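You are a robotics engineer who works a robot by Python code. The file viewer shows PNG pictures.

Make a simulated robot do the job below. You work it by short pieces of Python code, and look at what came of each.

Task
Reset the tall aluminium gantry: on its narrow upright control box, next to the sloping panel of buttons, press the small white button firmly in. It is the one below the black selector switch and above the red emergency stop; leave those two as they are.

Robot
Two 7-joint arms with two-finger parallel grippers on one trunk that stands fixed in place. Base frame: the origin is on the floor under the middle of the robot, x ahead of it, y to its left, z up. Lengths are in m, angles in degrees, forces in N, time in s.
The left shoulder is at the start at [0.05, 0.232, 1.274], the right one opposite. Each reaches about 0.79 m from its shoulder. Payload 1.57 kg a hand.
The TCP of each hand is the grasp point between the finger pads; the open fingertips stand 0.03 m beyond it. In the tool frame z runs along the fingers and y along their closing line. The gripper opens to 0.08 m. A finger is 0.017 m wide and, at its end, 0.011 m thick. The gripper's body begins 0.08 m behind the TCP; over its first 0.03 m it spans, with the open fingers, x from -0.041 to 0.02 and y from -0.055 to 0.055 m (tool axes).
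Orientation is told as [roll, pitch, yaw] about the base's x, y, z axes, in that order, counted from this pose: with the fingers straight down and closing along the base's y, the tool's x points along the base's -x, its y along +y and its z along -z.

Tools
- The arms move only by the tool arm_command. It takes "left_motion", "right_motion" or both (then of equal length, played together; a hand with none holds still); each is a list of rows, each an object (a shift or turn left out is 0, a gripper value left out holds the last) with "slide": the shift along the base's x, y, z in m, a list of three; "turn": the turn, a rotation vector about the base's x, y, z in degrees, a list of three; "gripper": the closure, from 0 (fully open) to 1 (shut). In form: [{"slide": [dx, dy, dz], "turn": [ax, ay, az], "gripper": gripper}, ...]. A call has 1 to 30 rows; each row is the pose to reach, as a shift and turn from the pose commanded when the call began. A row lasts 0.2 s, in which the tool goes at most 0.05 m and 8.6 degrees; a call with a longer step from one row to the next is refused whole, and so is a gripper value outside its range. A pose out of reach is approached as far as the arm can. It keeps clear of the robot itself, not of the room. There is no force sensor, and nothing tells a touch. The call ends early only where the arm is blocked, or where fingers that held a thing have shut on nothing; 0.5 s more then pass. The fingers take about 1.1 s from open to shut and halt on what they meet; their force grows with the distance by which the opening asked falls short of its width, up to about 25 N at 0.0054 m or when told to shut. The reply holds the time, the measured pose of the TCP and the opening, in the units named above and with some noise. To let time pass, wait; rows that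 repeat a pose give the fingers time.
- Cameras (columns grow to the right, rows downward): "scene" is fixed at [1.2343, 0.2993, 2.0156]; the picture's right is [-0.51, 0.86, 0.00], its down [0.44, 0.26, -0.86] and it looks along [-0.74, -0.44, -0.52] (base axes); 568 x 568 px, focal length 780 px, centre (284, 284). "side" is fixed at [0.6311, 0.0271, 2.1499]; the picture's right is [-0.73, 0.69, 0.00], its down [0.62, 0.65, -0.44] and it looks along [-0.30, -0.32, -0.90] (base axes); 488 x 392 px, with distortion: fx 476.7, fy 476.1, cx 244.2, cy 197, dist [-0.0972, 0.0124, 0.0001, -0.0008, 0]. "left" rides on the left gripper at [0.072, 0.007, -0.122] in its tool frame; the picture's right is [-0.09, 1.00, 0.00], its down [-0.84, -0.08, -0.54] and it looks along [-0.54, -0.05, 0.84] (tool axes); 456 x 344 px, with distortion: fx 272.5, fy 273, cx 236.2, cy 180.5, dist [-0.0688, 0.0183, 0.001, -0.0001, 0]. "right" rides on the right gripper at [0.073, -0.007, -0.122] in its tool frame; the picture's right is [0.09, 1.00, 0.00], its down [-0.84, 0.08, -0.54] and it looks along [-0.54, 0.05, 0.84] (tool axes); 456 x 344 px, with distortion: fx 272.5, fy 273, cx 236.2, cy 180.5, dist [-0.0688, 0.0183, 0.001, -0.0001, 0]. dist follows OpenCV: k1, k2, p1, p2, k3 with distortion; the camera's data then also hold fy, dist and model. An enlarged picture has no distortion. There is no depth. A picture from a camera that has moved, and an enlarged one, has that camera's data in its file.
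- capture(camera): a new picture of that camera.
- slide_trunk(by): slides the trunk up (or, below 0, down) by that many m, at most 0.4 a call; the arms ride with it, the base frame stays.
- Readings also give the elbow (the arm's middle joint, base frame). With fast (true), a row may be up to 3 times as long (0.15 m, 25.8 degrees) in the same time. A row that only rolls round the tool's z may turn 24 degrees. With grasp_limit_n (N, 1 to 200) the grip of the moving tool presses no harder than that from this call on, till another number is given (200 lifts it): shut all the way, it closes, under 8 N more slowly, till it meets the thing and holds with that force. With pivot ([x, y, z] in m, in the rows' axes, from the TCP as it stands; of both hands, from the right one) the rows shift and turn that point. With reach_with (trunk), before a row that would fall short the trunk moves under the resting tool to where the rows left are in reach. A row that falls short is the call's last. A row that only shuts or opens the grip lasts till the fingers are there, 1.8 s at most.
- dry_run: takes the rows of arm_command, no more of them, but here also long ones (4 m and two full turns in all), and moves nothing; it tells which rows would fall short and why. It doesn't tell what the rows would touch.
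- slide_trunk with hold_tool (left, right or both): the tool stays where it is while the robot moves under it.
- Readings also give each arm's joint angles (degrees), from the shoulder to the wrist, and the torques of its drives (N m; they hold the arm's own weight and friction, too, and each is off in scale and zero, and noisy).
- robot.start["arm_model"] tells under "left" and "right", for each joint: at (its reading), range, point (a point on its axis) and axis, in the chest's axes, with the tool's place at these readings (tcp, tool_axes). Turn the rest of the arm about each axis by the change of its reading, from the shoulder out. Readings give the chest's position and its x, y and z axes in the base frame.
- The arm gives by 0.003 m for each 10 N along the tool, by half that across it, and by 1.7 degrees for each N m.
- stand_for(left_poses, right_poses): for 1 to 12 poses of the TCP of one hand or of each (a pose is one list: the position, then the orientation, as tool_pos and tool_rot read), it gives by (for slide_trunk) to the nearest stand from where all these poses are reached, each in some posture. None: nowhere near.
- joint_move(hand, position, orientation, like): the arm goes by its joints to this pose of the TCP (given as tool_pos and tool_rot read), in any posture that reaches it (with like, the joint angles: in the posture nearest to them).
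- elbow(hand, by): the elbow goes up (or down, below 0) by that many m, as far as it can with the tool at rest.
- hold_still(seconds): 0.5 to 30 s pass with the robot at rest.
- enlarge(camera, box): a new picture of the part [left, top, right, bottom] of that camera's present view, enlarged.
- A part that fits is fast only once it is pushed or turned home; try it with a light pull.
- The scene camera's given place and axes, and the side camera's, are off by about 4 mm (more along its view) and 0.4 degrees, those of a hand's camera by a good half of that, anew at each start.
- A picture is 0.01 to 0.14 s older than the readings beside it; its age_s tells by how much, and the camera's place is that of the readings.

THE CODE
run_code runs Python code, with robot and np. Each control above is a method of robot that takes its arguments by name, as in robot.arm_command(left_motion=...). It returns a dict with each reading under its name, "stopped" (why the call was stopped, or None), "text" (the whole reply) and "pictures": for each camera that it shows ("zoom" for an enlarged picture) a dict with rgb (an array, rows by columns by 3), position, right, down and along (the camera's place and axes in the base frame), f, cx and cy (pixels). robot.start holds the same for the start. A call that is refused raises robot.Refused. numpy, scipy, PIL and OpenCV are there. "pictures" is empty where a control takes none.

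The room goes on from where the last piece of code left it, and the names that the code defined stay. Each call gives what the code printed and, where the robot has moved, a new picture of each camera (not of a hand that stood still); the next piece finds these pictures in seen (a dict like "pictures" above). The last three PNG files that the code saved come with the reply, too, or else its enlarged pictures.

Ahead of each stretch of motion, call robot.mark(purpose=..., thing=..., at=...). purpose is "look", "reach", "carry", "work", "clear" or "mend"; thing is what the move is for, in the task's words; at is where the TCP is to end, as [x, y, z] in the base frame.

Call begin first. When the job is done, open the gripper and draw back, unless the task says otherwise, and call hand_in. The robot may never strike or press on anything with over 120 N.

Request:
begin()

```text
The code runs in /workdir/runs/start0.
t: 0.0
left_tool_pos: [0.2843, 0.004, 1.48]
left_tool_rot: [-0.1, 0.0, 0.1]
left_grip_width: 0.0799
left_joint angles: [161.5, 0.3, -111.4, 56.7, -19.2, 115.2, -120.8]
left_joint torques: [6.98, 3.49, 1.21, -4.25, -0.05, 0.09, 0.04]
left_elbow: [0.1502, 0.2139, 1.5522]
right_tool_pos: [0.3117, -0.3566, 1.4807]
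right_tool_rot: [0.1, 0.0, 0.0]
right_grip_width: 0.0802
right_joint angles: [165.0, -13.5, 122.2, 66.3, 22.0, 115.2, 133.2]
right_joint torques: [6.35, -0.77, -1.86, -3.79, 0.0, 0.01, 0.02]
right_elbow: [0.1318, -0.1813, 1.5549]
trunk travel left (down, up): [-0.443, 0.0]
chest position: [0.0002, -0.0005, 1.2739]
chest axes: [[1.0, -0.0004, 0.0], [0.0004, 1.0, 0.0], [0.0, 0.0, 1.0]]
at 0 s; pictures: scene, right, left, side
```

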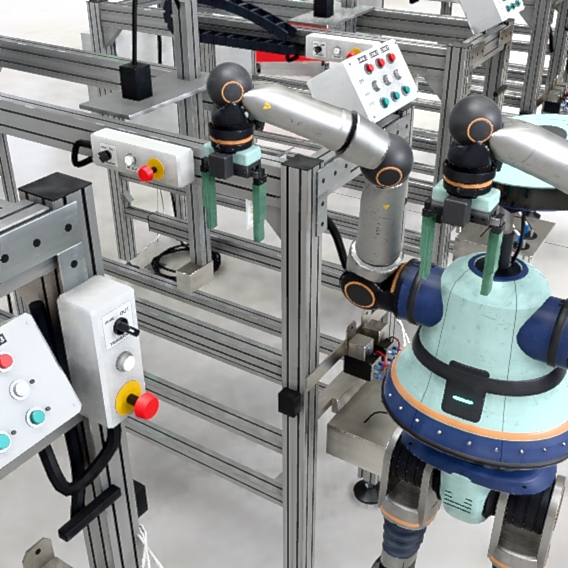

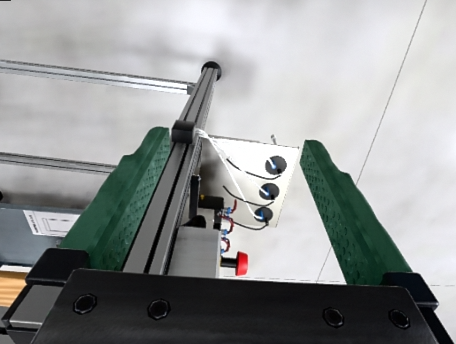

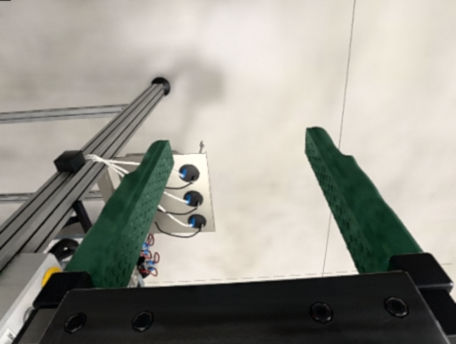

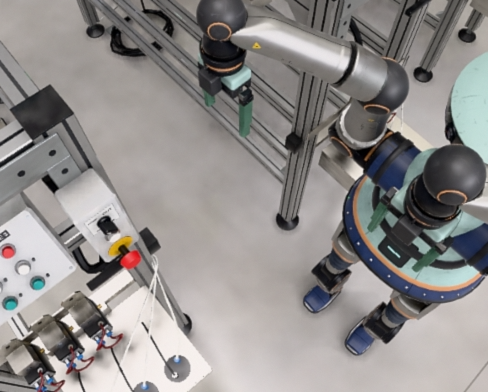

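```python
import numpy as np, json
from PIL import Image
print(robot.start.keys())
for k,v in robot.start['pictures'].items():
    print(k,{a:(b if a!='rgb' else b.shape) for a,b in v.items()})
print(robot.start['arm_model'])
a=robot.enlarge(camera='scene',box=[50,270,190,440])
b=robot.enlarge(camera='side',box=[50,160,170,290])
for r in (a,b):
    print(r['text'])
    print({k:(v if k!='rgb' else v.shape) for k,v in r['pictures']['zoom'].items()})
```

```text
dict_keys(['stopped', 'text', 't', 'left_tool_pos', 'left_tool_rot', 'left_grip_width', 'left_joint angles', 'left_joint torques', 'left_elbow', 'right_tool_pos', 'right_tool_rot', 'right_grip_width', 'right_joint angles', 'right_joint torques', 'right_elbow', 'trunk travel left (down, up)', 'chest position', 'chest axes', 'pictures', 'arm_model'])
scene {'position': array([1.2343, 0.2993, 2.0156]), 'right': array([-0.5126,  0.8586,  0.    ]), 'down': array([ 0.4426,  0.2642, -0.8569]), 'along': array([-0.7358, -0.4393, -0.5154]), 'f': 780.3, 'cx': 284.0, 'cy': 284.0, 'age_s': 0.042, 'rgb': (568, 568, 3)}
right {'position': array([ 0.2382, -0.3625,  1.6014]), 'right': array([-9.140e-02,  9.958e-01, -3.000e-04]), 'down': array([0.8366, 0.077 , 0.5424]), 'along': array([ 0.5401,  0.0494, -0.8401]), 'f': 272.5, 'cx': 236.2, 'cy': 180.5, 'fy': 273.0, 'dist': array([-0.0688,  0.0183,  0.001 , -0.0001,  0.    ]), 'model': 'radial', 'age_s': 0.04, 'rgb': (344, 456, 3)}
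left {'position': array([0.2122, 0.0097, 1.6011]), 'right': array([ 0.0921,  0.9958, -0.0015]), 'down': array([ 0.8365, -0.0765,  0.5426]), 'along': array([ 0.5402, -0.0513, -0.84  ]), 'f': 272.5, 'cx': 236.2, 'cy': 180.5, 'fy': 273.0, 'dist': array([-0.0688,  0.0183,  0.001 , -0.0001,  0.    ]), 'model': 'radial', 'age_s': 0.037, 'rgb': (344, 456, 3)}
side {'position': array([0.6311, 0.0271, 2.1499]), 'right': array([-0.7266,  0.687 ,  0.    ]), 'down': array([ 0.618 ,  0.6537, -0.4368]), 'along': array([-0.3001, -0.3174, -0.8996]), 'f': 476.7, 'cx': 244.2, 'cy': 197.0, 'fy': 476.1, 'dist': array([-0.0972,  0.0124,  0.0001, -0.0008,  0.    ]), 'model': 'radial', 'age_s': 0.045, 'rgb': (392, 488, 3)}
{'left': {'at': [161.49, 0.31, -111.37, 56.72, -19.19, 115.16, -120.85], 'range': [[-66.0, 170.0], [-23.0, 147.0], [-147.0, 147.0], [2.0, 144.0], [-164.0, 164.0], [-115.0, 115.0], [-172.0, 172.0]], 'point': [[0.05, 0.1677, 0.0], [0.05, 0.2321, 0.0], [0.078, 0.2326, 0.0838], [0.1504, 0.215, 0.277], [0.1943, 0.1546, 0.3331], [0.2843, 0.0043, 0.416], [0.2843, 0.0042, 0.361]], 'axis': [[0.0, -1.0, 0.0], [-0.9483, 0.0, 0.3174], [-0.3174, -0.0053, -0.9483], [0.8825, 0.3644, -0.2975], [-0.4644, 0.7756, -0.4276], [0.8581, 0.5136, -0.0003], [-0.0011, 0.0024, 1.0]], 'slides': [False, False, False, False, False, False, False], 'tcp': [0.2845, 0.0038, 0.206], 'tool_axes': [[-1.0, -0.0009, -0.0011], [-0.0009, 1.0, -0.0024], [0.0011, -0.0024, -1.0]]}, 'right': {'at': [165.04, -13.52, 122.25, 66.34, 22.01, 115.16, 133.25], 'range': [[-66.0, 170.0], [-23.0, 147.0], [-147.0, 147.0], [2.0, 144.0], [-164.0, 164.0], [-115.0, 115.0], [-172.0, 172.0]], 'point': [[0.05, -0.1677, 0.0], [0.05, -0.2321, 0.0], [0.0722, -0.2114, 0.083], [0.1352, -0.1797, 0.2777], [0.1918, -0.229, 0.3333], [0.3119, -0.3568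, 0.4158], [0.3119, -0.3568, 0.3608]], 'axis': [[0.0, -1.0, 0.0], [0.9661, 0.0, -0.2581], [0.2509, 0.2337, 0.9394], [0.7849, 0.5188, -0.3388], [0.6196, -0.6594, 0.4257], [0.7286, 0.6849, 0.0004], [0.0007, -0.0002, -1.0]], 'slides': [False, False, False, False, False, False, False], 'tcp': [0.312, -0.3568, 0.2058], 'tool_axes': [[-1.0, 0.0004, -0.0007], [0.0004, 1.0, -0.0002], [0.0007, -0.0002, -1.0]]}}
3.34 times; it has an f, cx and cy of its own
{'position': array([1.2343, 0.2993, 2.0156]), 'right': array([-0.5126,  0.8586,  0.    ]), 'down': array([ 0.4426,  0.2642, -0.8569]), 'along': array([-0.7358, -0.4393, -0.5154]), 'f': 2607.1, 'cx': 832.0, 'cy': 46.8, 'age_s': 0.042, 'rgb': (568, 568, 3)}
2.95 times; it has an f, cx and cy of its own
{'position': array([0.6311, 0.0271, 2.1499]), 'right': array([-0.7266,  0.687 ,  0.    ]), 'down': array([ 0.618 ,  0.6537, -0.4368]), 'along': array([-0.3001, -0.3174, -0.8996]), 'f': 1408.1, 'cx': 646.2, 'cy': 111.1, 'age_s': 0.045, 'rgb': (392, 488, 3)}
at 0 s; pictures: 002_zoom.png, 003_zoom.png
```

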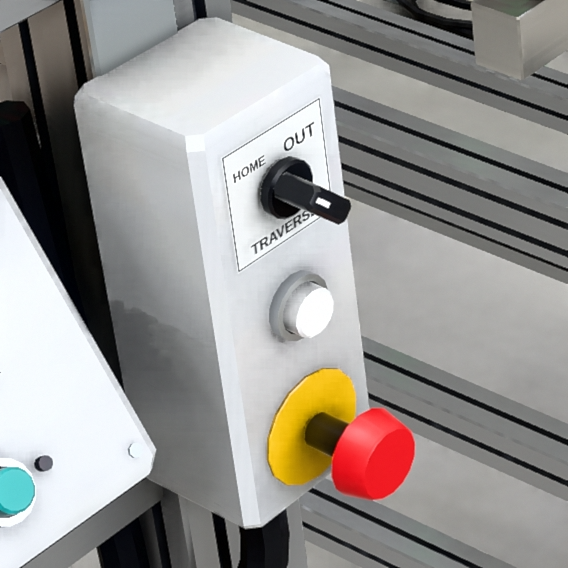

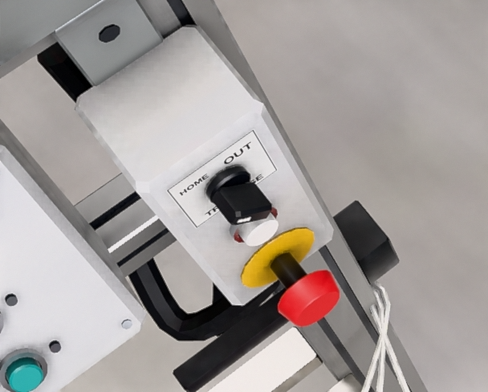

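```python
import cv2
def ray(p,u,v):
    if 'dist' in p:
        K=np.array([[p['f'],0,p['cx']],[0,p.get('fy',p['f']),p['cy']],[0,0,1]])
        x,y=cv2.undistortPoints(np.array([[[u,v]]],float),K,np.array(p['dist']))[0,0]
    else:
        x,y=(u-p['cx'])/p['f'],(v-p['cy'])/p['f']
    d=x*p['right']+y*p['down']+p['along']
    return np.array(p['position']),d/np.linalg.norm(d)
def tri(*rs):
    A=np.zeros((3,3));B=np.zeros(3)
    for o,d in rs:
        M=np.eye(3)-np.outer(d,d);A+=M;B+=M@o
    X=np.linalg.solve(A,B)
    return X,[round(float(np.linalg.norm(np.cross(X-o,d))),4) for o,d in rs]
def proj(p,X):
    d=np.array(X)-p['position'];x=d@p['right'];y=d@p['down'];z=d@p['along']
    x/=z;y/=z
    if 'dist' in p:
        k1,k2,p1,p2,k3=p['dist'];r=x*x+y*y;s=1+k1*r+k2*r*r
        x,y=x*s+2*p1*x*y+p2*(r+2*x*x),y*s+p1*(r+2*y*y)+2*p2*x*y
    return np.array([p['cx']+p['f']*x,p['cy']+p.get('fy',p['f'])*y])
A=a['pictures']['zoom'];B=b['pictures']['zoom']
np.set_printoptions(precision=4,suppress=True)
for n,pa,pb in [('white',(315,312),(261,232)),('red',(388,463),(315,304)),('seltip',(341,210),(252,212)),('topL front',(197,143),(143,187)),('topR front',(326,65),(261,106)),('botL front',(252,526),(236,304)),('top back L',(78,97),(78,104)),('top back R',(218,19),(192,26)),('yellow',(312,427),(279,257))]:
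    print(n,*tri(ray(A,*pa),ray(B,*pb)))
a2=robot.enlarge(camera='scene',box=[80,310,175,425])
b2=robot.enlarge(camera='side',box=[80,205,160,275])
c2=robot.enlarge(camera='right',box=[140,170,290,300])
```

```text
white [ 0.5875 -0.3483  1.3536] [0.0063, 0.0063]
red [ 0.5881 -0.3171  1.2851] [0.007, 0.007]
seltip [ 0.5861 -0.3309  1.4123] [0.0087, 0.0087]
topL front [ 0.6231 -0.3646  1.4536] [0.006, 0.006]
topR front [ 0.5483 -0.3621  1.451 ] [0.0057, 0.0057]
botL front [ 0.6248 -0.3654  1.2555] [0.0066, 0.0066]
top back L [ 0.6208 -0.4311  1.4527] [0.0058, 0.0058]
top back R [ 0.5461 -0.4254  1.4544] [0.0076, 0.0076]
yellow [ 0.5861 -0.3596  1.2853] [0.0057, 0.0057]
at 0 s; pictures: 004_zoom.png, 005_zoom.png, 006_zoom.png
```

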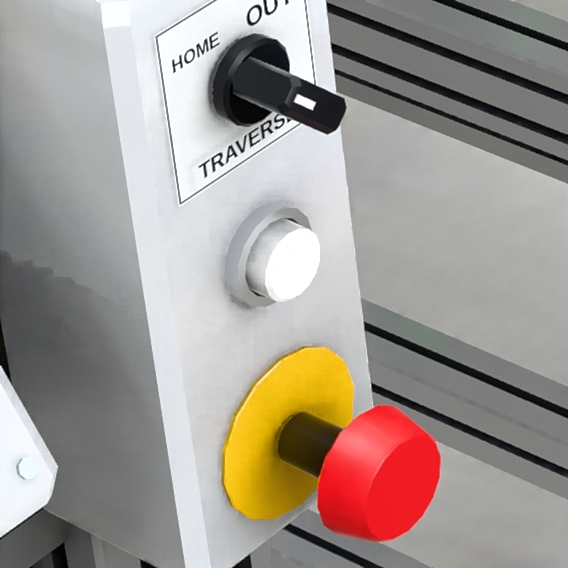

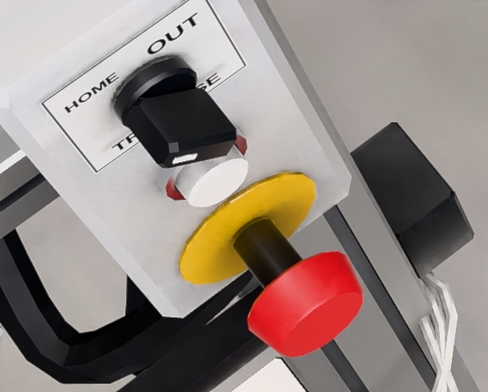

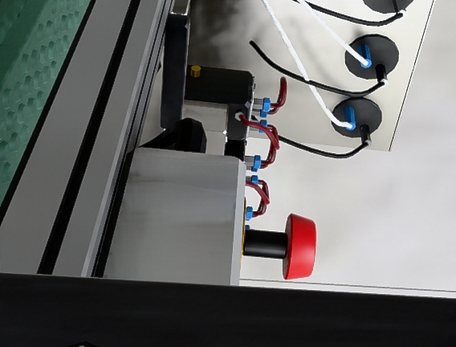

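```python
from scipy.spatial.transform import Rotation as Ro
from scipy.optimize import least_squares
R0=np.diag([-1.,1,-1])
def rpy2R(r): return Ro.from_euler('xyz',r,degrees=True).as_matrix()@R0
def R2rpy(R): return Ro.from_matrix(R@R0.T).as_euler('xyz',degrees=True)
chest=np.array(robot.start['chest position'])
def fk(q,h='right'):
    m=robot.start['arm_model'][h];R=np.eye(3);t=np.zeros(3);pts=[]
    for i in range(7):
        p=np.array(m['point'][i]);ax=np.array(m['axis'][i]);ax/=np.linalg.norm(ax)
        pts.append(R@p+t+chest)
        Ri=Ro.from_rotvec(ax*np.radians(q[i]-m['at'][i])).as_matrix()
        t=R@(p-Ri@p)+t;R=R@Ri
    return R@np.array(m['tcp'])+t+chest,R@np.array(m['tool_axes']).T,np.array(pts)
def toolR(yaw,roll,pitch=0):
    # z along -y, yawed toward +x; roll 0: camera on top; roll 90: camera on robot's side
    y=np.radians(yaw);p=np.radians(pitch)
    z=np.array([np.sin(y)*np.cos(p),-np.cos(y)*np.cos(p),-np.sin(p)])
    x=np.array([0,0,1.]);x=x-z*(x@z);x/=np.linalg.norm(x)
    R=np.column_stack([x,np.cross(z,x),z])
    return R@Ro.from_euler('z',roll,degrees=True).as_matrix()
btn=np.array([0.5875,-0.348,1.354])
p0=np.array(robot.start['right_tool_pos']);Rs=rpy2R(robot.start['right_tool_rot'])
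for yaw in (0,10,20,30):
  for roll in (0,45,90):
    R=toolR(yaw,roll);p=btn-0.03*R[:,2]
    pre=p+np.array([0,0.06,0])
    rv=Ro.from_matrix(R@Rs.T).as_rotvec(degrees=True)
    r=robot.dry_run(right_motion=[{'slide':list(pre-p0),'turn':list(rv)},{'slide':list(p-p0+[0,-0.01,0]),'turn':list(rv)}])
    print(yaw,roll,R2rpy(R).round(1),np.linalg.norm(rv).round(),r['text'])
C=c2['pictures']['zoom']
print(proj(C,[0.5881,-0.3171,1.2851]),proj(C,[0.546,-0.362,1.255]))
```

```text
solution.py:74: UserWarning: Gimbal lock detected. Setting third angle to zero since it is not possible to uniquely determine all angles.
0 0 [-90.  90.   0.] 120.0 right hand would fall short: row 1, 2 (row 1: the arm would meet the robot's body; short by 0.157 m and 59.0 degrees; another posture of the arm reaches the last pose; with reach_with the robot looks for a place from which the rows are in reach)
0 45 [-90.  45.   0.] 99.0 right hand would fall short: row 1, 2 (row 1: the arm would meet the robot's body; short by 0.221 m and 68.0 degrees; another posture of the arm reaches the last pose; with reach_with the robot looks for a place from which the rows are in reach)
0 90 [-90.   0.   0.] 90.0 right hand would fall short: row 1, 2 (row 1: joint 2, 3 at its end (1 is at the shoulder); short by 0.205 m and 57.0 degrees; another posture of the arm reaches the last pose; with reach_with the robot looks for a place from which the rows are in reach)
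10 0 [-100.   90.    0.] 126.0 right hand would fall short: row 1, 2 (row 1: the arm would meet the robot's body; short by 0.187 m and 75.0 degrees; another posture of the arm reaches the last pose; with reach_with the robot looks for a place from which the rows are in reach)
10 45 [-90.  45.  10.] 102.0 right hand would fall short: row 1, 2 (row 1: the arm would meet the robot's body; short by 0.194 m and 63.0 degrees; another posture of the arm reaches the last pose; with reach_with the robot looks for a place from which the rows are in reach)
10 90 [-90.   0.  10.] 91.0 right hand would fall short: row 1, 2 (row 1: joint 2, 3 at its end (1 is at the shoulder); short by 0.21 m and 61.0 degrees; another posture of the arm reaches the last pose; with reach_with the robot looks for a place from which the rows are in reach)
20 0 [-110.   90.    0.] 132.0 right hand would fall short: row 1, 2 (row 1: the arm would meet the robot's body; short by 0.192 m and 82.0 degrees; another posture of the arm reaches the last pose; with reach_with the robot looks for a place from which the rows are in reach)
20 45 [-90.  45.  20.] 107.0 right hand would fall short: row 1, 2 (row 1: joint 2, 3 at its end (1 is at the shoulder); short by 0.202 m and 70.0 degrees; another posture of the arm reaches the last pose; with reach_with the robot looks for a place from which the rows are in reach)
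20 90 [-90.   0.  20.] 92.0 right hand would fall short: row 1, 2 (row 1: joint 1, 2, 3 at its end (1 is at the shoulder); short by 0.213 m and 63.0 degrees; another posture of the arm reaches the last pose; with reach_with the robot looks for a place from which the rows are in reach)
30 0 [-120.   90.    0.] 139.0 right hand would fall short: row 1, 2 (row 1: joint 2, 3 at its end (1 is at the shoulder); short by 0.193 m and 89.0 degrees; another posture of the arm reaches the last pose; with reach_with the robot looks for a place from which the rows are in reach)
30 45 [-90.  45.  30.] 112.0 right hand would fall short: row 1, 2 (row 1: joint 2, 3 at its end (1 is at the shoulder); short by 0.208 m and 76.0 degrees; another posture of the arm reaches the last pose; with reach_with the robot looks for a place from which the rows are in reach)
30 90 [-90.   0.  30.] 94.0 right hand would fall short: row 1, 2 (row 1: joint 1, 2 at its end (1 is at the shoulder); short by 0.222 m and 68.0 degrees; another posture of the arm reaches the last pose; with reach_with the robot looks for a place from which the rows are in reach)
[305.8504 222.6883] [241.9464 136.5303]
at 0 s; pictures: scene, side
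```

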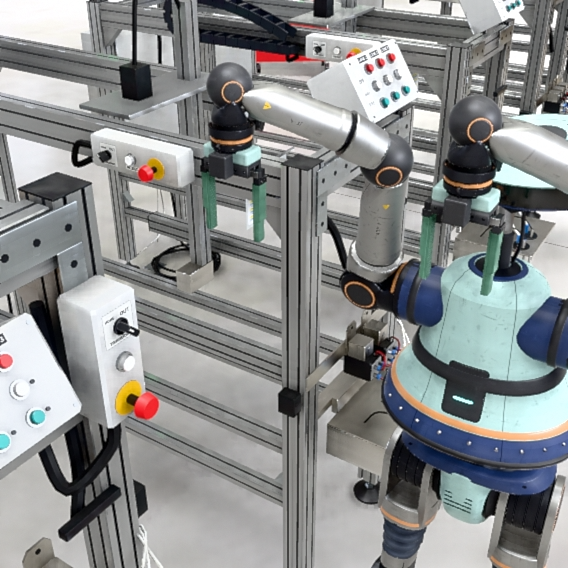

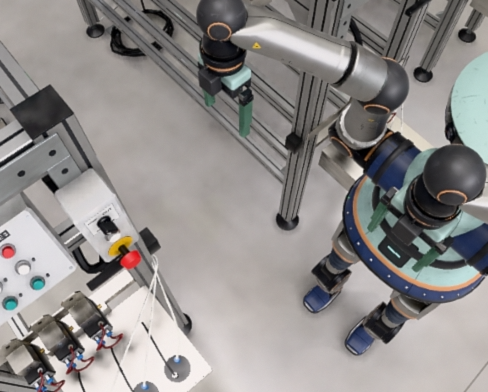

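```python
def ik(p,R,q0,h='right',w=1e-5,marg=3):
    rg=np.array(robot.start['arm_model'][h]['range']);lo=rg[:,0]+marg;hi=rg[:,1]-marg
    q0=np.clip(q0,lo+.01,hi-.01)
    def f(q):
        pp,RR,_=fk(q,h)
        return np.r_[pp-p,0.2*Ro.from_matrix(RR@R.T).as_rotvec(),w*(q-q0)]
    s=least_squares(f,q0,bounds=(lo,hi),max_nfev=60)
    return s.x,np.linalg.norm(s.fun[:6])
qs=np.array(robot.start['right_joint angles'])
rng=np.random.default_rng(0)
rg=np.array(robot.start['arm_model']['right']['range'])
sols={}
for yaw in (0,15):
  for roll in (0,):
    R=toolR(yaw,roll);p=btn-0.03*R[:,2]+[0,0.03,0]
    out=[]
    for i in range(25):
        q0=qs if i==0 else rng.uniform(rg[:,0],rg[:,1])
        q,e=ik(p,R,q0)
        if e<1e-3: out.append(q)
    out.sort(key=lambda q:np.abs(q-qs)[:6].sum())
    sols[yaw,roll]=out
    print(yaw,roll)
    for q in out: print('  ',q.round(),fk(q)[2][3].round(3))
```

```text
0 0
   [ 81. -20.  11.  35.  70. 100.  64.] [ 0.328 -0.135  1.25 ]
   [ 81. -16.  -2.  35.  83. 104.  63.] [ 0.333 -0.151  1.247]
   [ 82. -10. -21.  35. 101. 110.  63.] [ 0.338 -0.173  1.251]
   [ 83.  -9. -26.  35. 107. 112.  64.] [ 0.34  -0.179  1.254]
   [  81.  -20.   11.   35. -110. -100. -116.] [ 0.328 -0.135  1.249]
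   [  81.  -20.   11.   35. -110. -100. -116.] [ 0.328 -0.135  1.249]
   [  81.  -14.   -7.   35.  -93. -106. -117.] [ 0.334 -0.157  1.248]
   [  82.  -10.  -23.   35.  -77. -111. -116.] [ 0.339 -0.175  1.252]
   [  82.   -9.  -26.   35.  -73. -112. -116.] [ 0.34  -0.179  1.254]
   [  82.   -9.  -26.   35.  -73. -112. -116.] [ 0.34  -0.179  1.254]
15 0
   [ 65. -20.  -1.  68.  82.  87.  47.] [ 0.309 -0.132  1.173]
   [ 65. -20.  -1.  68.  82.  87.  47.] [ 0.309 -0.132  1.173]
   [ 65. -20.  -1.  68.  82.  87.  47.] [ 0.309 -0.132  1.173]
   [ 68.  -5. -24.  68. 106. 103.  48.] [ 0.328 -0.199  1.181]
   [ 71.   1. -34.  68. 116. 109.  50.] [ 0.334 -0.227  1.195]
   [ 73.   3. -38.  68. 121. 112.  52.] [ 0.336 -0.237  1.202]
   [ 73.   3. -38.  68. 121. 112.  52.] [ 0.336 -0.237  1.202]
   [ 125.    5. -137.   68. -121.  112.  110.] [ 0.301 -0.247  1.429]
   [ 125.    5. -137.   68. -121.  112.  110.] [ 0.301 -0.247  1.429]
   [  65.  -20.   -1.   68.  -98.  -87. -133.] [ 0.309 -0.132  1.173]
   [  73.    3.  -38.   68.  -59. -112. -128.] [ 0.336 -0.237  1.202]
at 0 s; pictures: none, as the robot has not moved
```

```python
Rt=toolR(6,0)
pre=btn-0.03*Rt[:,2]+[0,0.06,0]
qg,e=ik(pre,Rt,np.array([78,-15,-5,45,85,102,58.]))
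print(pre,qg.round(1),e,R2rpy(Rt))
prev=None
for s in np.linspace(0,1,16):
    q=qs+(qg-qs)*s;p,R,pts=fk(q)
    print(round(s,2),'tip',(p+0.03*R[:,2]).round(3),'z',R[:,2].round(2),'cam',(p+R@[0.073,0,-0.122]).round(3),'wr',pts[5].round(3),'el',pts[3].round(3))
def rows_from(poses,p0,Rs,g=None):
    rows=[]
    for i,(p,R) in enumerate(poses):
        r={'slide':[float(x) for x in p-p0],'turn':[float(x) for x in Ro.from_matrix(R@Rs.T).as_rotvec(degrees=True)]}
        if g is not None:r['gripper']=float(g[i])
        rows.append(r)
    return rows
poses=[fk(qs+(qg-qs)*s)[:2] for s in np.linspace(0,1,25)[1:]]
print(robot.dry_run(right_motion=rows_from(poses,p0,Rs))['text'])
```

```text
[ 0.5844 -0.2582  1.354 ] [ 75.3 -18.3  -6.8  45.5  84.6 102.4  57.7] 1.9898916494934708e-07 [-96.  90.   0.]
0.0 tip [ 0.312 -0.357  1.45 ] z [-0. -0. -1.] cam [ 0.239 -0.357  1.602] wr [ 0.312 -0.357  1.69 ] el [ 0.136 -0.18   1.552]
0.07 tip [ 0.323 -0.378  1.444] z [-0.   -0.04 -1.  ] cam [ 0.25  -0.372  1.595] wr [ 0.323 -0.369  1.683] el [ 0.162 -0.18   1.542]
0.13 tip [ 0.332 -0.398  1.44 ] z [-0.01 -0.1  -1.  ] cam [ 0.26  -0.383  1.591] wr [ 0.333 -0.375  1.678] el [ 0.186 -0.179  1.53 ]
0.2 tip [ 0.341 -0.415  1.438] z [-0.02 -0.17 -0.99] cam [ 0.27  -0.39   1.589] wr [ 0.345 -0.374  1.675] el [ 0.21  -0.178  1.516]
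0.27 tip [ 0.349 -0.43   1.439] z [-0.04 -0.26 -0.97] cam [ 0.282 -0.392  1.589] wr [ 0.358 -0.368  1.671] el [ 0.232 -0.177  1.5  ]
0.33 tip [ 0.36  -0.441  1.442] z [-0.06 -0.36 -0.93] cam [ 0.296 -0.391  1.591] wr [ 0.374 -0.355  1.666] el [ 0.252 -0.175  1.482]
0.4 tip [ 0.372 -0.447  1.447] z [-0.09 -0.46 -0.89] cam [ 0.313 -0.386  1.593] wr [ 0.393 -0.338  1.66 ] el [ 0.27  -0.172  1.461]
0.47 tip [ 0.386 -0.449  1.452] z [-0.11 -0.56 -0.82] cam [ 0.334 -0.375  1.594] wr [ 0.414 -0.315  1.649] el [ 0.286 -0.17   1.439]
0.53 tip [ 0.405 -0.446  1.457] z [-0.14 -0.66 -0.74] cam [ 0.358 -0.36   1.594] wr [ 0.437 -0.289  1.635] el [ 0.301 -0.166  1.416]
0.6 tip [ 0.426 -0.438  1.459] z [-0.15 -0.75 -0.65] cam [ 0.386 -0.34   1.591] wr [ 0.462 -0.259  1.614] el [ 0.312 -0.163  1.391]
0.67 tip [ 0.451 -0.424  1.458] z [-0.15 -0.83 -0.54] cam [ 0.417 -0.316  1.582] wr [ 0.487 -0.226  1.588] el [ 0.321 -0.159  1.364]
0.73 tip [ 0.478 -0.406  1.452] z [-0.13 -0.89 -0.43] cam [ 0.45  -0.287  1.568] wr [ 0.51  -0.191  1.554] el [ 0.328 -0.155  1.337]
0.8 tip [ 0.507 -0.382  1.439] z [-0.1  -0.95 -0.31] cam [ 0.483 -0.254  1.546] wr [ 0.531 -0.155  1.513] el [ 0.332 -0.151  1.309]
0.87 tip [ 0.536 -0.354  1.419] z [-0.05 -0.98 -0.2 ] cam [ 0.516 -0.217  1.515] wr [ 0.548 -0.119  1.466] el [ 0.332 -0.147  1.28 ]
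0.93 tip [ 0.563 -0.322  1.39 ] z [ 0.02 -1.   -0.09] cam [ 0.547 -0.178  1.476] wr [ 0.559 -0.083  1.412] el [ 0.33  -0.142  1.251]
1.0 tip [ 0.588 -0.288  1.354] z [ 0.1  -0.99 -0.  ] cam [ 0.572 -0.137  1.427] wr [ 0.562 -0.049  1.354] el [ 0.325 -0.138  1.222]
right hand would fall short: row 17, 19, 20, 21, 22, 23, 24 (row 17: the arm would meet the robot's body; short by 0.016 m and 6.0 degrees; another posture of the arm reaches the last pose; with reach_with the robot looks for a place from which the rows are in reach)
at 0 s; pictures: scene, side
```

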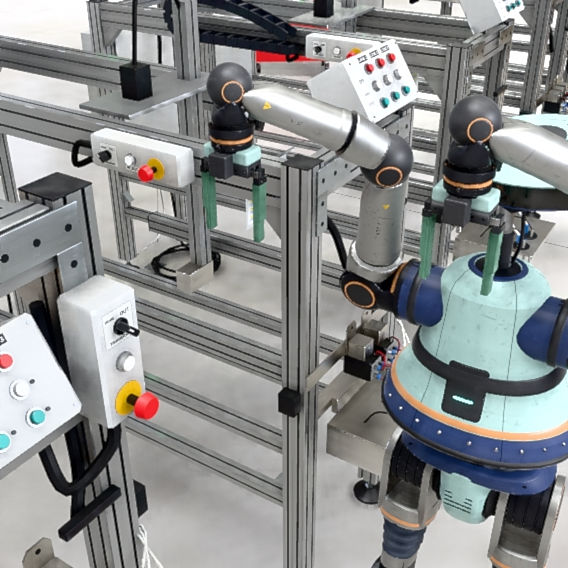

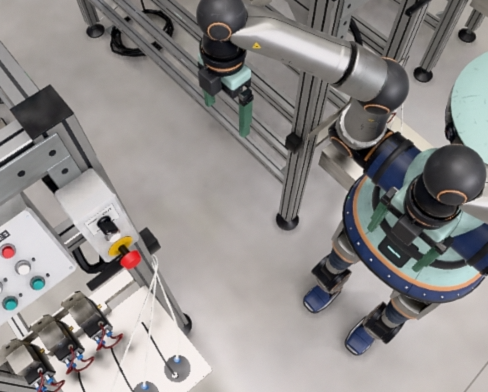

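```python
def boxd(P,lo,hi): return np.linalg.norm(np.maximum(0,np.maximum(np.array(lo)-P,P-np.array(hi))))
def clear(p,R):
    pts=[p+R@np.array(v) for v in ([0,.05,.03],[0,-.05,.03],[0,0,.03],[0,.055,-.08],[0,-.055,-.08],[.09,0,-.12])]
    return min(min(boxd(P,[0.545,-0.5,0],[0.9,-0.36,1.56]),boxd(P,[0.565,-0.37,1.26],[0.61,-0.315,1.43])) for P in pts)
def resample(poses,dp=0.035,da=7.):
    L=[0]
    for (p,R),(p2,R2) in zip(poses[:-1],poses[1:]):
        L.append(L[-1]+max(np.linalg.norm(p2-p)/dp,np.degrees(Ro.from_matrix(R2@R.T).magnitude())/da))
    n=int(np.ceil(L[-1]));idx=[int(np.argmin(np.abs(np.array(L)-l))) for l in np.linspace(0,L[-1],n+1)[1:]]
    return [poses[i] for i in idx]
Rt=toolR(8,0)
pre=btn-0.03*Rt[:,2]+[0,0.06,0]-[0.008,0,0]
qg,e=ik(pre,Rt,np.array([74,-10,-25,55,100,106,56.]));print(pre,qg.round(),e)
cands={}
for name,qm in {'a':[110,-13,50,70,50,75,90],'b':[100,-15,40,90,60,80,80],'c':[90,-10,30,90,80,80,70],'d':[110,-10,20,70,80,80,80],'e':[95,-15,60,90,50,70,90],'f':[100,0,10,85,100,90,70],'g':[80,-5,20,100,90,80,60]}.items():
    qm=np.array(qm,float)
    dense=[fk((1-s)**2*qs+2*s*(1-s)*qm+s*s*qg)[:2] for s in np.linspace(0,1,200)]
    ps=resample(dense);cands[name]=ps
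    ln=sum(np.linalg.norm(b_[0]-a_[0]) for a_,b_ in zip(dense[:-1],dense[1:]))
    t=robot.dry_run(right_motion=rows_from(ps[:30],p0,Rs))['text']
    print(name,len(ps),round(ln,3),'clear',np.round([clear(*x) for x in ps[::3]],3),t)
```

```text
[ 0.5753 -0.2583  1.354 ] [ 73. -11. -24.  54. 100. 109.  54.] 1.077832688636142e-07
a 22 0.593 clear [0.22  0.198 0.178 0.134 0.068 0.006 0.014 0.027] right hand would fall short: row 13, 15, 16, 17, 18, 19, 20, 21, 22 (row 13: the arm would meet the robot's body; short by 0.029 m and 7.0 degrees; another posture of the arm reaches the last pose; with reach_with the robot looks for a place from which the rows are in reach)
b 23 0.605 clear [0.223 0.209 0.202 0.16  0.098 0.034 0.005 0.013] right hand would fall short: row 12, 15, 16, 17, 18, 19, 20, 21, 22, 23 (row 12: the arm would meet the robot's body; short by 0.019 m and 6.0 degrees; another posture of the arm reaches the last pose; with reach_with the robot looks for a place from which the rows are in reach)
c 23 0.603 clear [0.22  0.2   0.189 0.148 0.09  0.024 0.    0.009] right hand would fall short: row 13, 16, 17, 18, 19, 20, 21, 22, 23 (row 13: the arm would meet the robot's body; short by 0.01 m and 3.0 degrees; another posture of the arm reaches the last pose; with reach_with the robot looks for a place from which the rows are in reach)
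d 24 0.629 clear [0.221 0.205 0.202 0.172 0.114 0.04  0.    0.   ] right hand would fall short: row 13, 16, 17, 18, 19, 20, 21, 22, 23, 24 (row 13: the arm would meet the robot's body; short by 0.02 m and 6.0 degrees; another posture of the arm reaches the last pose; with reach_with the robot looks for a place from which the rows are in reach)
e 23 0.623 clear [0.217 0.186 0.178 0.138 0.08  0.021 0.    0.01 ] right hand would fall short: row 14, 16, 17, 18, 19, 20, 21, 22, 23 (row 14: the arm would meet the robot's body; short by 0.019 m and 5.0 degrees; another posture of the arm reaches the last pose; with reach_with the robot looks for a place from which the rows are in reach)
f 25 0.644 clear [0.224 0.209 0.209 0.193 0.137 0.064 0.    0.009 0.027] right hand would fall short: row 17, 18, 19, 20, 21, 22, 23, 24, 25 (row 17: the arm would meet the robot's body; short by 0.011 m and 3.0 degrees; another posture of the arm reaches the last pose; with reach_with the robot looks for a place from which the rows are in reach)
g 24 0.645 clear [0.221 0.206 0.209 0.177 0.12  0.057 0.    0.   ] right hand would fall short: row 14, 17, 18, 19, 20, 21, 22, 23, 24 (row 14: the arm would meet the robot's body; short by 0.022 m and 6.0 degrees; another posture of the arm reaches the last pose; with reach_with the robot looks for a place from which the rows are in reach)
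at 0 s; pictures: scene, side
```

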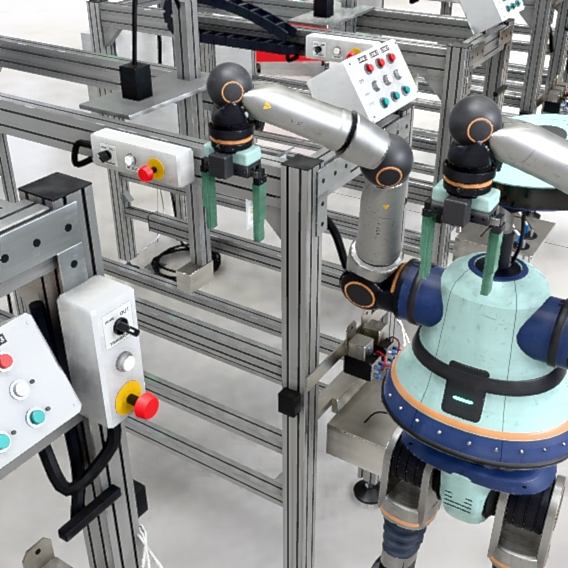

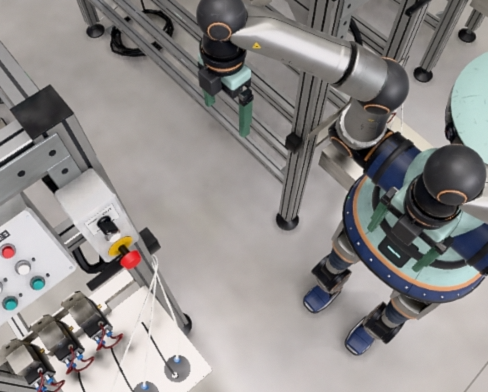

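```python
def leftd(pts,p,R):
    P=[pts[3]+(pts[5]-pts[3])*s for s in np.linspace(0,1,6)]+[p,p+R@[0.09,0,-0.12]]
    return min(boxd(x,[0.19,-0.06,1.45],[0.33,0.06,1.74]) for x in P)
res=[]
for x in (0.48,0.51,0.54):
 for y in (-0.25,-0.22,-0.19):
  for z in (1.33,1.354):
   for yaw in (8,15,25):
    R=toolR(yaw,0);q,e=ik(np.array([x,y,z]),R,np.array([68,-10,-28,70,100,100,50.]),marg=6)
    if e>1e-3: continue
    F=[fk(qs+(q-qs)*s) for s in np.linspace(0,1,30)]
    c=min(clear(f[0],f[1]) for f in F);l=min(leftd(f[2],f[0],f[1]) for f in F)
    u=np.array([x,y,z])-p0;u/=np.linalg.norm(u)
    dev=max(np.linalg.norm(np.cross(f[0]-p0,u)) for f in F)
    print(x,y,z,yaw,q.round(),'box',round(c,3),'left',round(l,3),'dev',round(dev,3))
```

```text
0.48 -0.25 1.33 8 [ 54. -13. -23.  87.  84. 109.  36.] box 0.044 left 0.123 dev 0.121
0.48 -0.25 1.33 15 [ 53.  -9. -28.  95.  92. 109.  33.] box 0.044 left 0.125 dev 0.132
0.48 -0.25 1.33 25 [ 50.  -5. -30. 104. 100. 107.  30.] box 0.044 left 0.108 dev 0.15
0.48 -0.25 1.354 8 [ 58. -13. -23.  86.  85. 109.  33.] box 0.045 left 0.123 dev 0.115
0.48 -0.25 1.354 15 [ 57.  -9. -27.  93.  92. 109.  30.] box 0.045 left 0.118 dev 0.126
0.48 -0.25 1.354 25 [ 54.  -6. -29. 103. 101. 107.  27.] box 0.045 left 0.095 dev 0.143
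0.48 -0.22 1.33 15 [ 53. -14. -28.  90.  88. 109.  34.] box 0.053 left 0.121 dev 0.116
0.48 -0.22 1.33 25 [ 52.  -9. -33. 101.  98. 109.  31.] box 0.052 left 0.099 dev 0.132
0.48 -0.22 1.354 15 [ 57. -15. -27.  89.  88. 109.  32.] box 0.055 left 0.116 dev 0.11
0.48 -0.22 1.354 25 [ 55. -10. -32. 100.  98. 109.  28.] box 0.054 left 0.087 dev 0.125
0.48 -0.19 1.33 25 [ 52. -14. -34.  96.  94. 109.  32.] box 0.061 left 0.096 dev 0.115
0.48 -0.19 1.354 25 [ 56. -15. -32.  95.  95. 109.  30.] box 0.063 left 0.086 dev 0.108
0.51 -0.25 1.33 8 [ 58. -13. -22.  78.  88. 109.  41.] box 0.019 left 0.123 dev 0.115
0.51 -0.25 1.33 15 [ 57.  -8. -28.  87.  96. 109.  38.] box 0.021 left 0.125 dev 0.127
0.51 -0.25 1.33 25 [ 53.  -6. -28.  97. 103. 104.  34.] box 0.023 left 0.126 dev 0.146
0.51 -0.25 1.354 8 [ 62. -13. -22.  77.  88. 109.  39.] box 0.02 left 0.123 dev 0.11
0.51 -0.25 1.354 15 [ 60.  -9. -27.  85.  96. 109.  36.] box 0.021 left 0.125 dev 0.122
0.51 -0.25 1.354 25 [ 57.  -7. -27.  96. 103. 104.  32.] box 0.025 left 0.117 dev 0.141
0.51 -0.22 1.33 15 [ 57. -14. -27.  82.  92. 109.  40.] box 0.028 left 0.122 dev 0.111
0.51 -0.22 1.33 25 [ 54.  -9. -31.  93. 100. 106.  36.] box 0.027 left 0.12 dev 0.129
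0.51 -0.22 1.354 15 [ 61. -14. -26.  81.  92. 109.  37.] box 0.03 left 0.12 dev 0.106
0.51 -0.22 1.354 25 [ 58. -10. -30.  92. 101. 106.  33.] box 0.029 left 0.11 dev 0.123
0.51 -0.19 1.33 25 [ 56. -13. -33.  89.  99. 108.  38.] box 0.035 left 0.115 dev 0.112
0.51 -0.19 1.354 25 [ 59. -14. -31.  88.  98. 108.  35.] box 0.037 left 0.105 dev 0.106
0.54 -0.25 1.33 8 [ 63. -12. -22.  68.  92. 109.  47.] box 0.0 left 0.123 dev 0.109
0.54 -0.25 1.33 15 [ 60.  -9. -26.  78.  99. 107.  44.] box 0.0 left 0.125 dev 0.123
0.54 -0.25 1.33 25 [ 56.  -7. -27.  89. 104. 102.  39.] box 0.0 left 0.126 dev 0.144
0.54 -0.25 1.354 8 [ 67. -12. -22.  67.  92. 109.  45.] box 0.0 left 0.123 dev 0.106
0.54 -0.25 1.354 15 [ 64.  -9. -25.  76.  99. 107.  41.] box 0.0 left 0.125 dev 0.119
0.54 -0.25 1.354 25 [ 59.  -7. -26.  88. 105. 102.  37.] box 0.0 left 0.126 dev 0.139
0.54 -0.22 1.33 15 [ 62. -13. -27.  73.  96. 109.  45.] box 0.01 left 0.123 dev 0.107
0.54 -0.22 1.33 25 [ 57. -10. -29.  85. 102. 104.  41.] box 0.009 left 0.124 dev 0.127
0.54 -0.22 1.354 15 [ 65. -13. -26.  72.  97. 109.  43.] box 0.012 left 0.121 dev 0.103
0.54 -0.22 1.354 25 [ 61. -11. -28.  84. 103. 104.  38.] box 0.011 left 0.124 dev 0.122
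0.54 -0.19 1.33 25 [ 59. -14. -30.  81. 101. 106.  43.] box 0.017 left 0.121 dev 0.111
0.54 -0.19 1.354 25 [ 62. -15. -29.  80. 101. 106.  40.] box 0.019 left 0.119 dev 0.106
at 0 s; pictures: none, as the robot has not moved
```

```python
S=robot.start['pictures']['scene'];D=robot.start['pictures']['side']
for pa,pb in [((18,188),(11,110)),((57,172),(50,84)),((92,183),(73,113)),((53,200),(33,139)),((289,402),(293,142))]:
    print(tri(ray(S,*pa),ray(D,*pb)))
stage=np.array([0.455,-0.225,1.354]);Rst=toolR(18,0)
qst,e=ik(stage,Rst,np.array([55,-10,-28,95,90,105,30.]),marg=6)
print(qst.round(1),e,R2rpy(Rst),np.abs(rpy2R(R2rpy(Rst))-Rst).max())
for s in np.linspace(0,1,14):
    p,R,pts=fk(qs+(qst-qs)*s)
    print((p+0.03*R[:,2]).round(3),round(clear(p,R),3),round(leftd(pts,p,R),3),pts[3].round(3),pts[5].round(3))
```

```text
(array([ 0.5939, -0.5026,  1.5909]), [0.0055, 0.0055])
(array([ 0.5247, -0.502 ,  1.5896]), [0.0068, 0.0068])
(array([ 0.5294, -0.4321,  1.5899]), [0.0066, 0.0066])
(array([ 0.5967, -0.436 ,  1.5901]), [0.0056, 0.0056])
(array([-0.1347, -0.5144,  0.6993]), [0.0101, 0.0101])
[ 53.3 -14.3 -28.5  99.2  87.4 107.7  25.9] 3.252669585393098e-07 [-108.   90.    0.] 1.6653345369377348e-16
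[ 0.312 -0.357  1.45 ] 0.233 0.132 [ 0.136 -0.18   1.552] [ 0.312 -0.357  1.69 ]
[ 0.314 -0.385  1.422] 0.226 0.123 [ 0.173 -0.182  1.537] [ 0.326 -0.389  1.661]
[ 0.311 -0.409  1.4  ] 0.222 0.122 [ 0.208 -0.182  1.518] [ 0.332 -0.41   1.639]
[ 0.306 -0.43   1.385] 0.223 0.122 [ 0.239 -0.182  1.495] [ 0.334 -0.42   1.623]
[ 0.301 -0.447  1.377] 0.226 0.121 [ 0.268 -0.181  1.467] [ 0.335 -0.418  1.613]
[ 0.298 -0.459  1.377] 0.227 0.121 [ 0.292 -0.18   1.435] [ 0.339 -0.403  1.607]
[ 0.299 -0.465  1.382] 0.218 0.128 [ 0.311 -0.177  1.4  ] [ 0.348 -0.378  1.601]
[ 0.307 -0.464  1.392] 0.201 0.144 [ 0.326 -0.174  1.363] [ 0.361 -0.342  1.591]
[ 0.322 -0.454  1.403] 0.177 0.157 [ 0.335 -0.171  1.323] [ 0.377 -0.297  1.575]
[ 0.344 -0.435  1.411] 0.147 0.155 [ 0.338 -0.167  1.281] [ 0.394 -0.246  1.55 ]
[ 0.373 -0.406  1.414] 0.12 0.137 [ 0.335 -0.163  1.239] [ 0.408 -0.19   1.514]
[ 0.406 -0.365  1.407] 0.095 0.109 [ 0.326 -0.159  1.197] [ 0.414 -0.133  1.468]
[ 0.438 -0.314  1.387] 0.077 0.089 [ 0.31  -0.155  1.157] [ 0.409 -0.077  1.413]
[ 0.464 -0.254  1.354] 0.094 0.102 [ 0.288 -0.151  1.119] [ 0.39  -0.025  1.354]
at 0 s; pictures: none, as the robot has not moved
```

```python
robot.mark(purpose='reach',thing='small white button on the upright control box',at=[float(x) for x in stage])
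try:
    r=robot.joint_move(hand='right',position=[float(x) for x in stage],orientation=[-108.,90.,0.],like=[float(x) for x in qst])
    print(r['text'])
except robot.Refused as ex: print('refused',ex)
```

```text
refused it found no way there; nothing moved
at 0 s; pictures: scene, side
```

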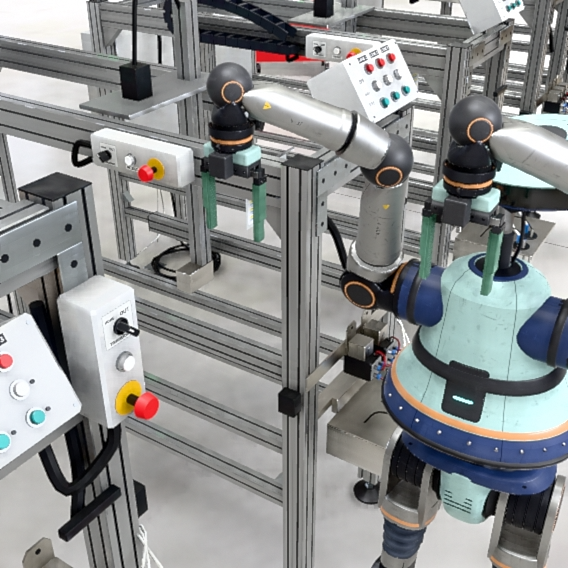

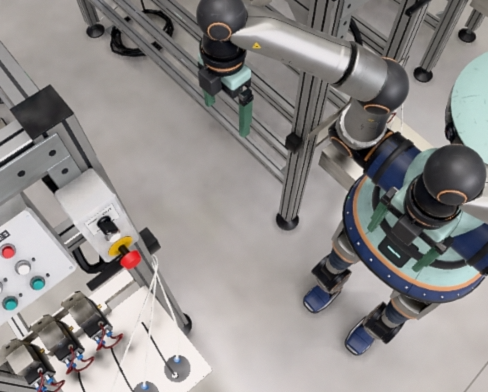

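```python
for x,y,z,yaw in [(0.455,-0.225,1.354,18),(0.455,-0.25,1.354,25),(0.455,-0.28,1.354,30),(0.45,-0.26,1.354,45),(0.48,-0.25,1.354,15),(0.575,-0.258,1.354,8),(0.583,-0.325,1.354,8),(0.587,-0.325,1.354,0),(0.58,-0.325,1.354,15)]:
    r=robot.stand_for(right_poses=[[x,y,z,-90.-yaw,90.,0.]])
    print(x,y,z,yaw,r['text'])
```

```text
0.455 -0.225 1.354 18 by: 0.0
0.455 -0.25 1.354 25 by: 0.0
0.455 -0.28 1.354 30 by: 0.0
0.45 -0.26 1.354 45 by: 0.0
0.48 -0.25 1.354 15 by: 0.0
0.575 -0.258 1.354 8 by: 0.0
0.583 -0.325 1.354 8 by: 0.0
0.587 -0.325 1.354 0 by: None
0.58 -0.325 1.354 15 by: 0.0
at 0 s; pictures: scene, side
```

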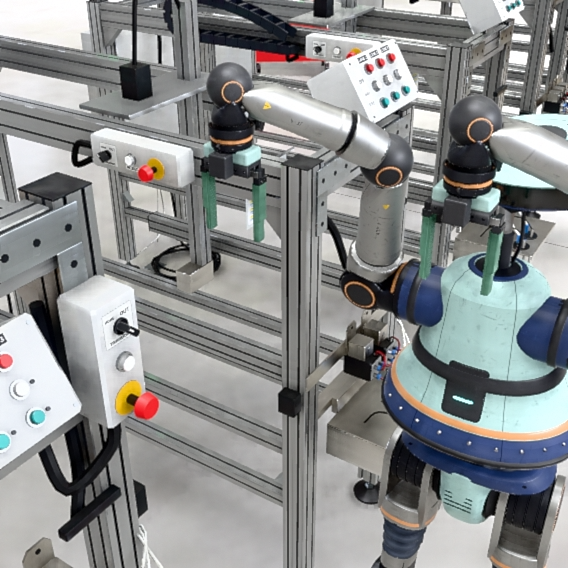

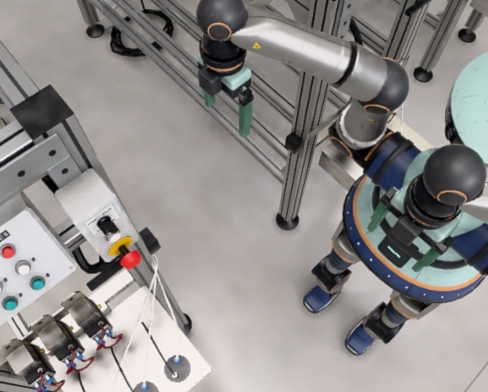

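```python
opts={}
for x,y,z,yaw in [(0.455,-0.25,1.354,25),(0.455,-0.27,1.354,30),(0.46,-0.26,1.354,35),(0.46,-0.26,1.354,45),(0.48,-0.25,1.354,45),(0.48,-0.25,1.354,55),(0.44,-0.28,1.354,35)]:
  for j2 in (0,15):
    R=toolR(yaw,0);q,e=ik(np.array([x,y,z]),R,np.array([55,j2,-30-j2,105,105,105,25.]),marg=7)
    F=[fk(qs+(q-qs)*s) for s in np.linspace(0,1,30)]
    c=min(min(clear(f[0],f[1]),boxd(f[0]+0.03*f[1][:,2],[0.525,-0.5,0],[0.6,-0.43,1.6])-0.05) for f in F);l=min(leftd(f[2],f[0],f[1]) for f in F)
    u=np.array([x,y,z])-p0;u/=np.linalg.norm(u)
    dev=max(np.linalg.norm(np.cross(f[0]-p0,u)) for f in F)
    opts[x,y,z,yaw,j2]=q
    print(x,y,z,yaw,q.round(),round(e,4),'box',round(c,3),'left',round(l,3),'dev',round(dev,3),'zmin',round(min(f[0][2] for f in F),3))
# emulate least-change tracking on the earlier dry-run paths to see at which joints the body is met
for name,ps,k in [('lin',poses,17),('a',cands['a'],13),('f',cands['f'],17)]:
    q=qs.copy()
    for i,(p,R) in enumerate(ps[:k+1]):
        q,e=ik(p,R,q,marg=0.5)
        if i>=k-4: print(name,i+1,q.round(),round(e,4))
```

```text
0.455 -0.25 1.354 25 [ 52.  -7. -30. 109.  98. 108.  22.] 0.0 box 0.068 left 0.079 dev 0.145 zmin 1.354
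0.455 -0.25 1.354 25 [ 52.  -7. -30. 109.  98. 108.  22.] 0.0 box 0.068 left 0.079 dev 0.145 zmin 1.354
0.455 -0.27 1.354 30 [ 52.  -1. -30. 116. 106. 108.  21.] 0.0 box 0.062 left 0.088 dev 0.164 zmin 1.354
0.455 -0.27 1.354 30 [ 52.  -1. -30. 116. 106. 108.  21.] 0.0 box 0.062 left 0.088 dev 0.164 zmin 1.354
0.46 -0.26 1.354 35 [ 51.  -2. -30. 118. 110. 107.  20.] 0.0 box 0.058 left 0.084 dev 0.166 zmin 1.354
0.46 -0.26 1.354 35 [ 52.  -0. -31. 118. 111. 108.  21.] 0.0 box 0.059 left 0.084 dev 0.166 zmin 1.354
0.46 -0.26 1.354 45 [ 49.   0. -28. 126. 120. 104.  17.] 0.0 box 0.05 left 0.099 dev 0.184 zmin 1.354
0.46 -0.26 1.354 45 [ 51.   4. -30. 126. 123. 108.  20.] 0.0 box 0.052 left 0.098 dev 0.182 zmin 1.354
0.48 -0.25 1.354 45 [ 50.  -1. -28. 121. 120. 102.  20.] 0.0 box 0.037 left 0.093 dev 0.178 zmin 1.354
0.48 -0.25 1.354 45 [ 53.   5. -32. 121. 125. 108.  24.] 0.0 box 0.041 left 0.09 dev 0.175 zmin 1.354
0.48 -0.25 1.354 55 [ 47.   1. -24. 128. 131.  99.  17.] 0.0 box 0.028 left 0.113 dev 0.198 zmin 1.348
0.48 -0.25 1.354 55 [ 51.   8. -28. 128. 136. 105.  23.] 0.0 box 0.032 left 0.111 dev 0.196 zmin 1.354
0.44 -0.28 1.354 35 [ 50.   1. -28. 124. 111. 107.  17.] 0.0 box 0.067 left 0.097 dev 0.179 zmin 1.354
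0.44 -0.28 1.354 35 [ 50.   1. -29. 124. 111. 108.  17.] 0.0 box 0.067 left 0.096 dev 0.179 zmin 1.354
lin 14 [144. -20. 121.  54.  -0.  92. 116.] 0.0
lin 15 [141. -21. 121.  53.  -3.  91. 114.] 0.0
lin 16 [140. -22. 124.  52.  -7.  90. 113.] 0.0
lin 17 [140. -22. 132.  52. -16.  90. 114.] 0.0
lin 18 [139. -22. 139.  51. -25.  90. 114.] 0.0
a 10 [146. -19. 114.  65.  -4.  76. 120.] 0.0
a 11 [144. -22. 114.  64.  -6.  75. 118.] 0.0
a 12 [145. -22. 121.  63. -15.  75. 120.] 0.0
a 13 [146. -22. 131.  62. -25.  76. 122.] 0.0
a 14 [147. -22. 138.  62. -33.  77. 123.] 0.0
f 14 [157. -22. 130.  71. -16.  66. 122.] 0.0
f 15 [157. -22. 137.  70. -24.  66. 123.] 0.0
f 16 [157. -22. 142.  70. -31.  68. 124.] 0.0
f 17 [155. -22. 146.  68. -36.  69. 124.] 0.0008
f 18 [150. -22. 146.  62. -37.  73. 119.] 0.01
at 0 s; pictures: none, as the robot has not moved
```

```python
from scipy.spatial.transform import Slerp
def lin(Pa,Pb,n=60):
    sl=Slerp([0,1],Ro.from_matrix([Pa[1],Pb[1]]))
    return [(Pa[0]+(Pb[0]-Pa[0])*s,sl(s).as_matrix()) for s in np.linspace(0,1,n)]
for key in [(0.455,-0.25,1.354,25,0),(0.455,-0.27,1.354,30,0),(0.46,-0.26,1.354,45,15),(0.44,-0.28,1.354,35,0)]:
    q=opts[key]
    dense=[fk(qs+(q-qs)*s)[:2] for s in np.linspace(0,1,200)]
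    ps=resample(dense,0.045,8)+[(pre,Rt)]
    print(key,len(ps),robot.dry_run(right_motion=rows_from(ps,p0,Rs))['text'])
    qq=qs.copy()
    for i,(p,R) in enumerate(ps):
        qq,e=ik(p,R,qq,marg=0.5)
        if i%3==0: print('    ',i+1,qq.round(),round(e,4))
```

```text
(0.455, -0.25, 1.354, 25, 0) 22 right hand would fall short: row 11, 12, 13, 14, 15, 16, 17, 18, 19, 20, 21, 22 (row 11: joint 1, 2, 3 at its end (1 is at the shoulder); short by 0.006 m and 2.0 degrees; another posture of the arm reaches the last pose; with reach_with the robot looks for a place from which the rows are in reach)
     1 [163. -10. 122.  70.  21. 112. 132.] 0.0
     4 [160. -10. 118.  83.  12.  91. 124.] 0.0
     7 [159. -21. 119.  90.   5.  77. 118.] 0.0
     10 [169. -22. 144.  95. -22.  71. 130.] 0.0
     13 [161. -22. 146.  86. -28.  74. 120.] 0.0447
     16 [148. -22. 146.  68. -30.  84. 107.] 0.0968
     19 [126. -22. 146.  36. -36. 103.  94.] 0.1391
     22 [100. -20. 141.   3. -49. 107.  82.] 0.0322
(0.455, -0.27, 1.354, 30, 0) 23 right hand would fall short: row 11, 12, 13, 14, 15, 16, 17, 18, 19, 20, 21, 22, 23 (row 11: joint 1, 2 at its end (1 is at the shoulder); short by 0.005 m and 3.0 degrees; another posture of the arm reaches the last pose; with reach_with the robot looks for a place from which the rows are in reach)
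     1 [163. -10. 122.  70.  21. 112. 132.] 0.0
     4 [161.  -8. 117.  85.  15.  90. 124.] 0.0
     7 [161. -19. 118.  93.   8.  73. 118.] 0.0
     10 [169. -22. 137.  99. -16.  64. 127.] 0.0001
     13 [169. -22. 146.  97. -30.  63. 126.] 0.0253
     16 [158. -22. 146.  84. -31.  67. 111.] 0.081
     19 [142. -22. 146.  61. -31.  81.  97.] 0.1336
     22 [106. -22. 143.   3. -45. 114.  77.] 0.1668
(0.46, -0.26, 1.354, 45, 15) 25 right hand would fall short: row 11, 12, 13, 14, 15, 16, 17, 18, 19, 20, 21, 22, 23, 24, 25 (row 11: joint 1, 2 at its end (1 is at the shoulder); short by 0.011 m and 6.0 degrees; another posture of the arm reaches the last pose; with reach_with the robot looks for a place from which the rows are in reach)
     1 [163.  -9. 122.  70.  22. 112. 132.] 0.0
     4 [163.  -5. 117.  87.  20.  88. 125.] 0.0
     7 [164. -15. 116.  97.  15.  68. 117.] 0.0
     10 [169. -22. 127. 103.  -3.  54. 120.] 0.003
     13 [169. -22. 141. 101. -26.  52. 130.] 0.0281
     16 [169. -22. 146.  99. -34.  47. 120.] 0.0594
     19 [169. -22. 146. 101. -29.  31.  95.] 0.1117
     22 [169. -22. 146. 140.  -5. -51.  40.] 0.1381
     25 [ 104.  -22.  146.   12.  128. -104.  -94.] 0.0325
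(0.44, -0.28, 1.354, 35, 0) 24 right hand would fall short: row 11, 12, 13, 14, 15, 16, 17, 18, 19, 20, 21, 22, 23, 24 (row 11: joint 1, 2 at its end (1 is at the shoulder); short by 0.009 m and 5.0 degrees; another posture of the arm reaches the last pose; with reach_with the robot looks for a place from which the rows are in reach)
     1 [163. -10. 122.  70.  22. 112. 132.] 0.0
     4 [162.  -6. 118.  87.  17.  90. 124.] 0.0
     7 [163. -17. 117.  97.  10.  71. 117.] 0.0
     10 [169. -22. 132. 103. -10.  59. 123.] 0.0025
     13 [169. -22. 146. 102. -32.  59. 132.] 0.024
     16 [167. -22. 146.  98. -33.  54. 114.] 0.0696
     19 [160. -22. 146.  88. -28.  54.  94.] 0.1237
     22 [ 169.  -22.  146.  117. -135.    1.  171.] 0.1685
at 0 s; pictures: scene, side
```

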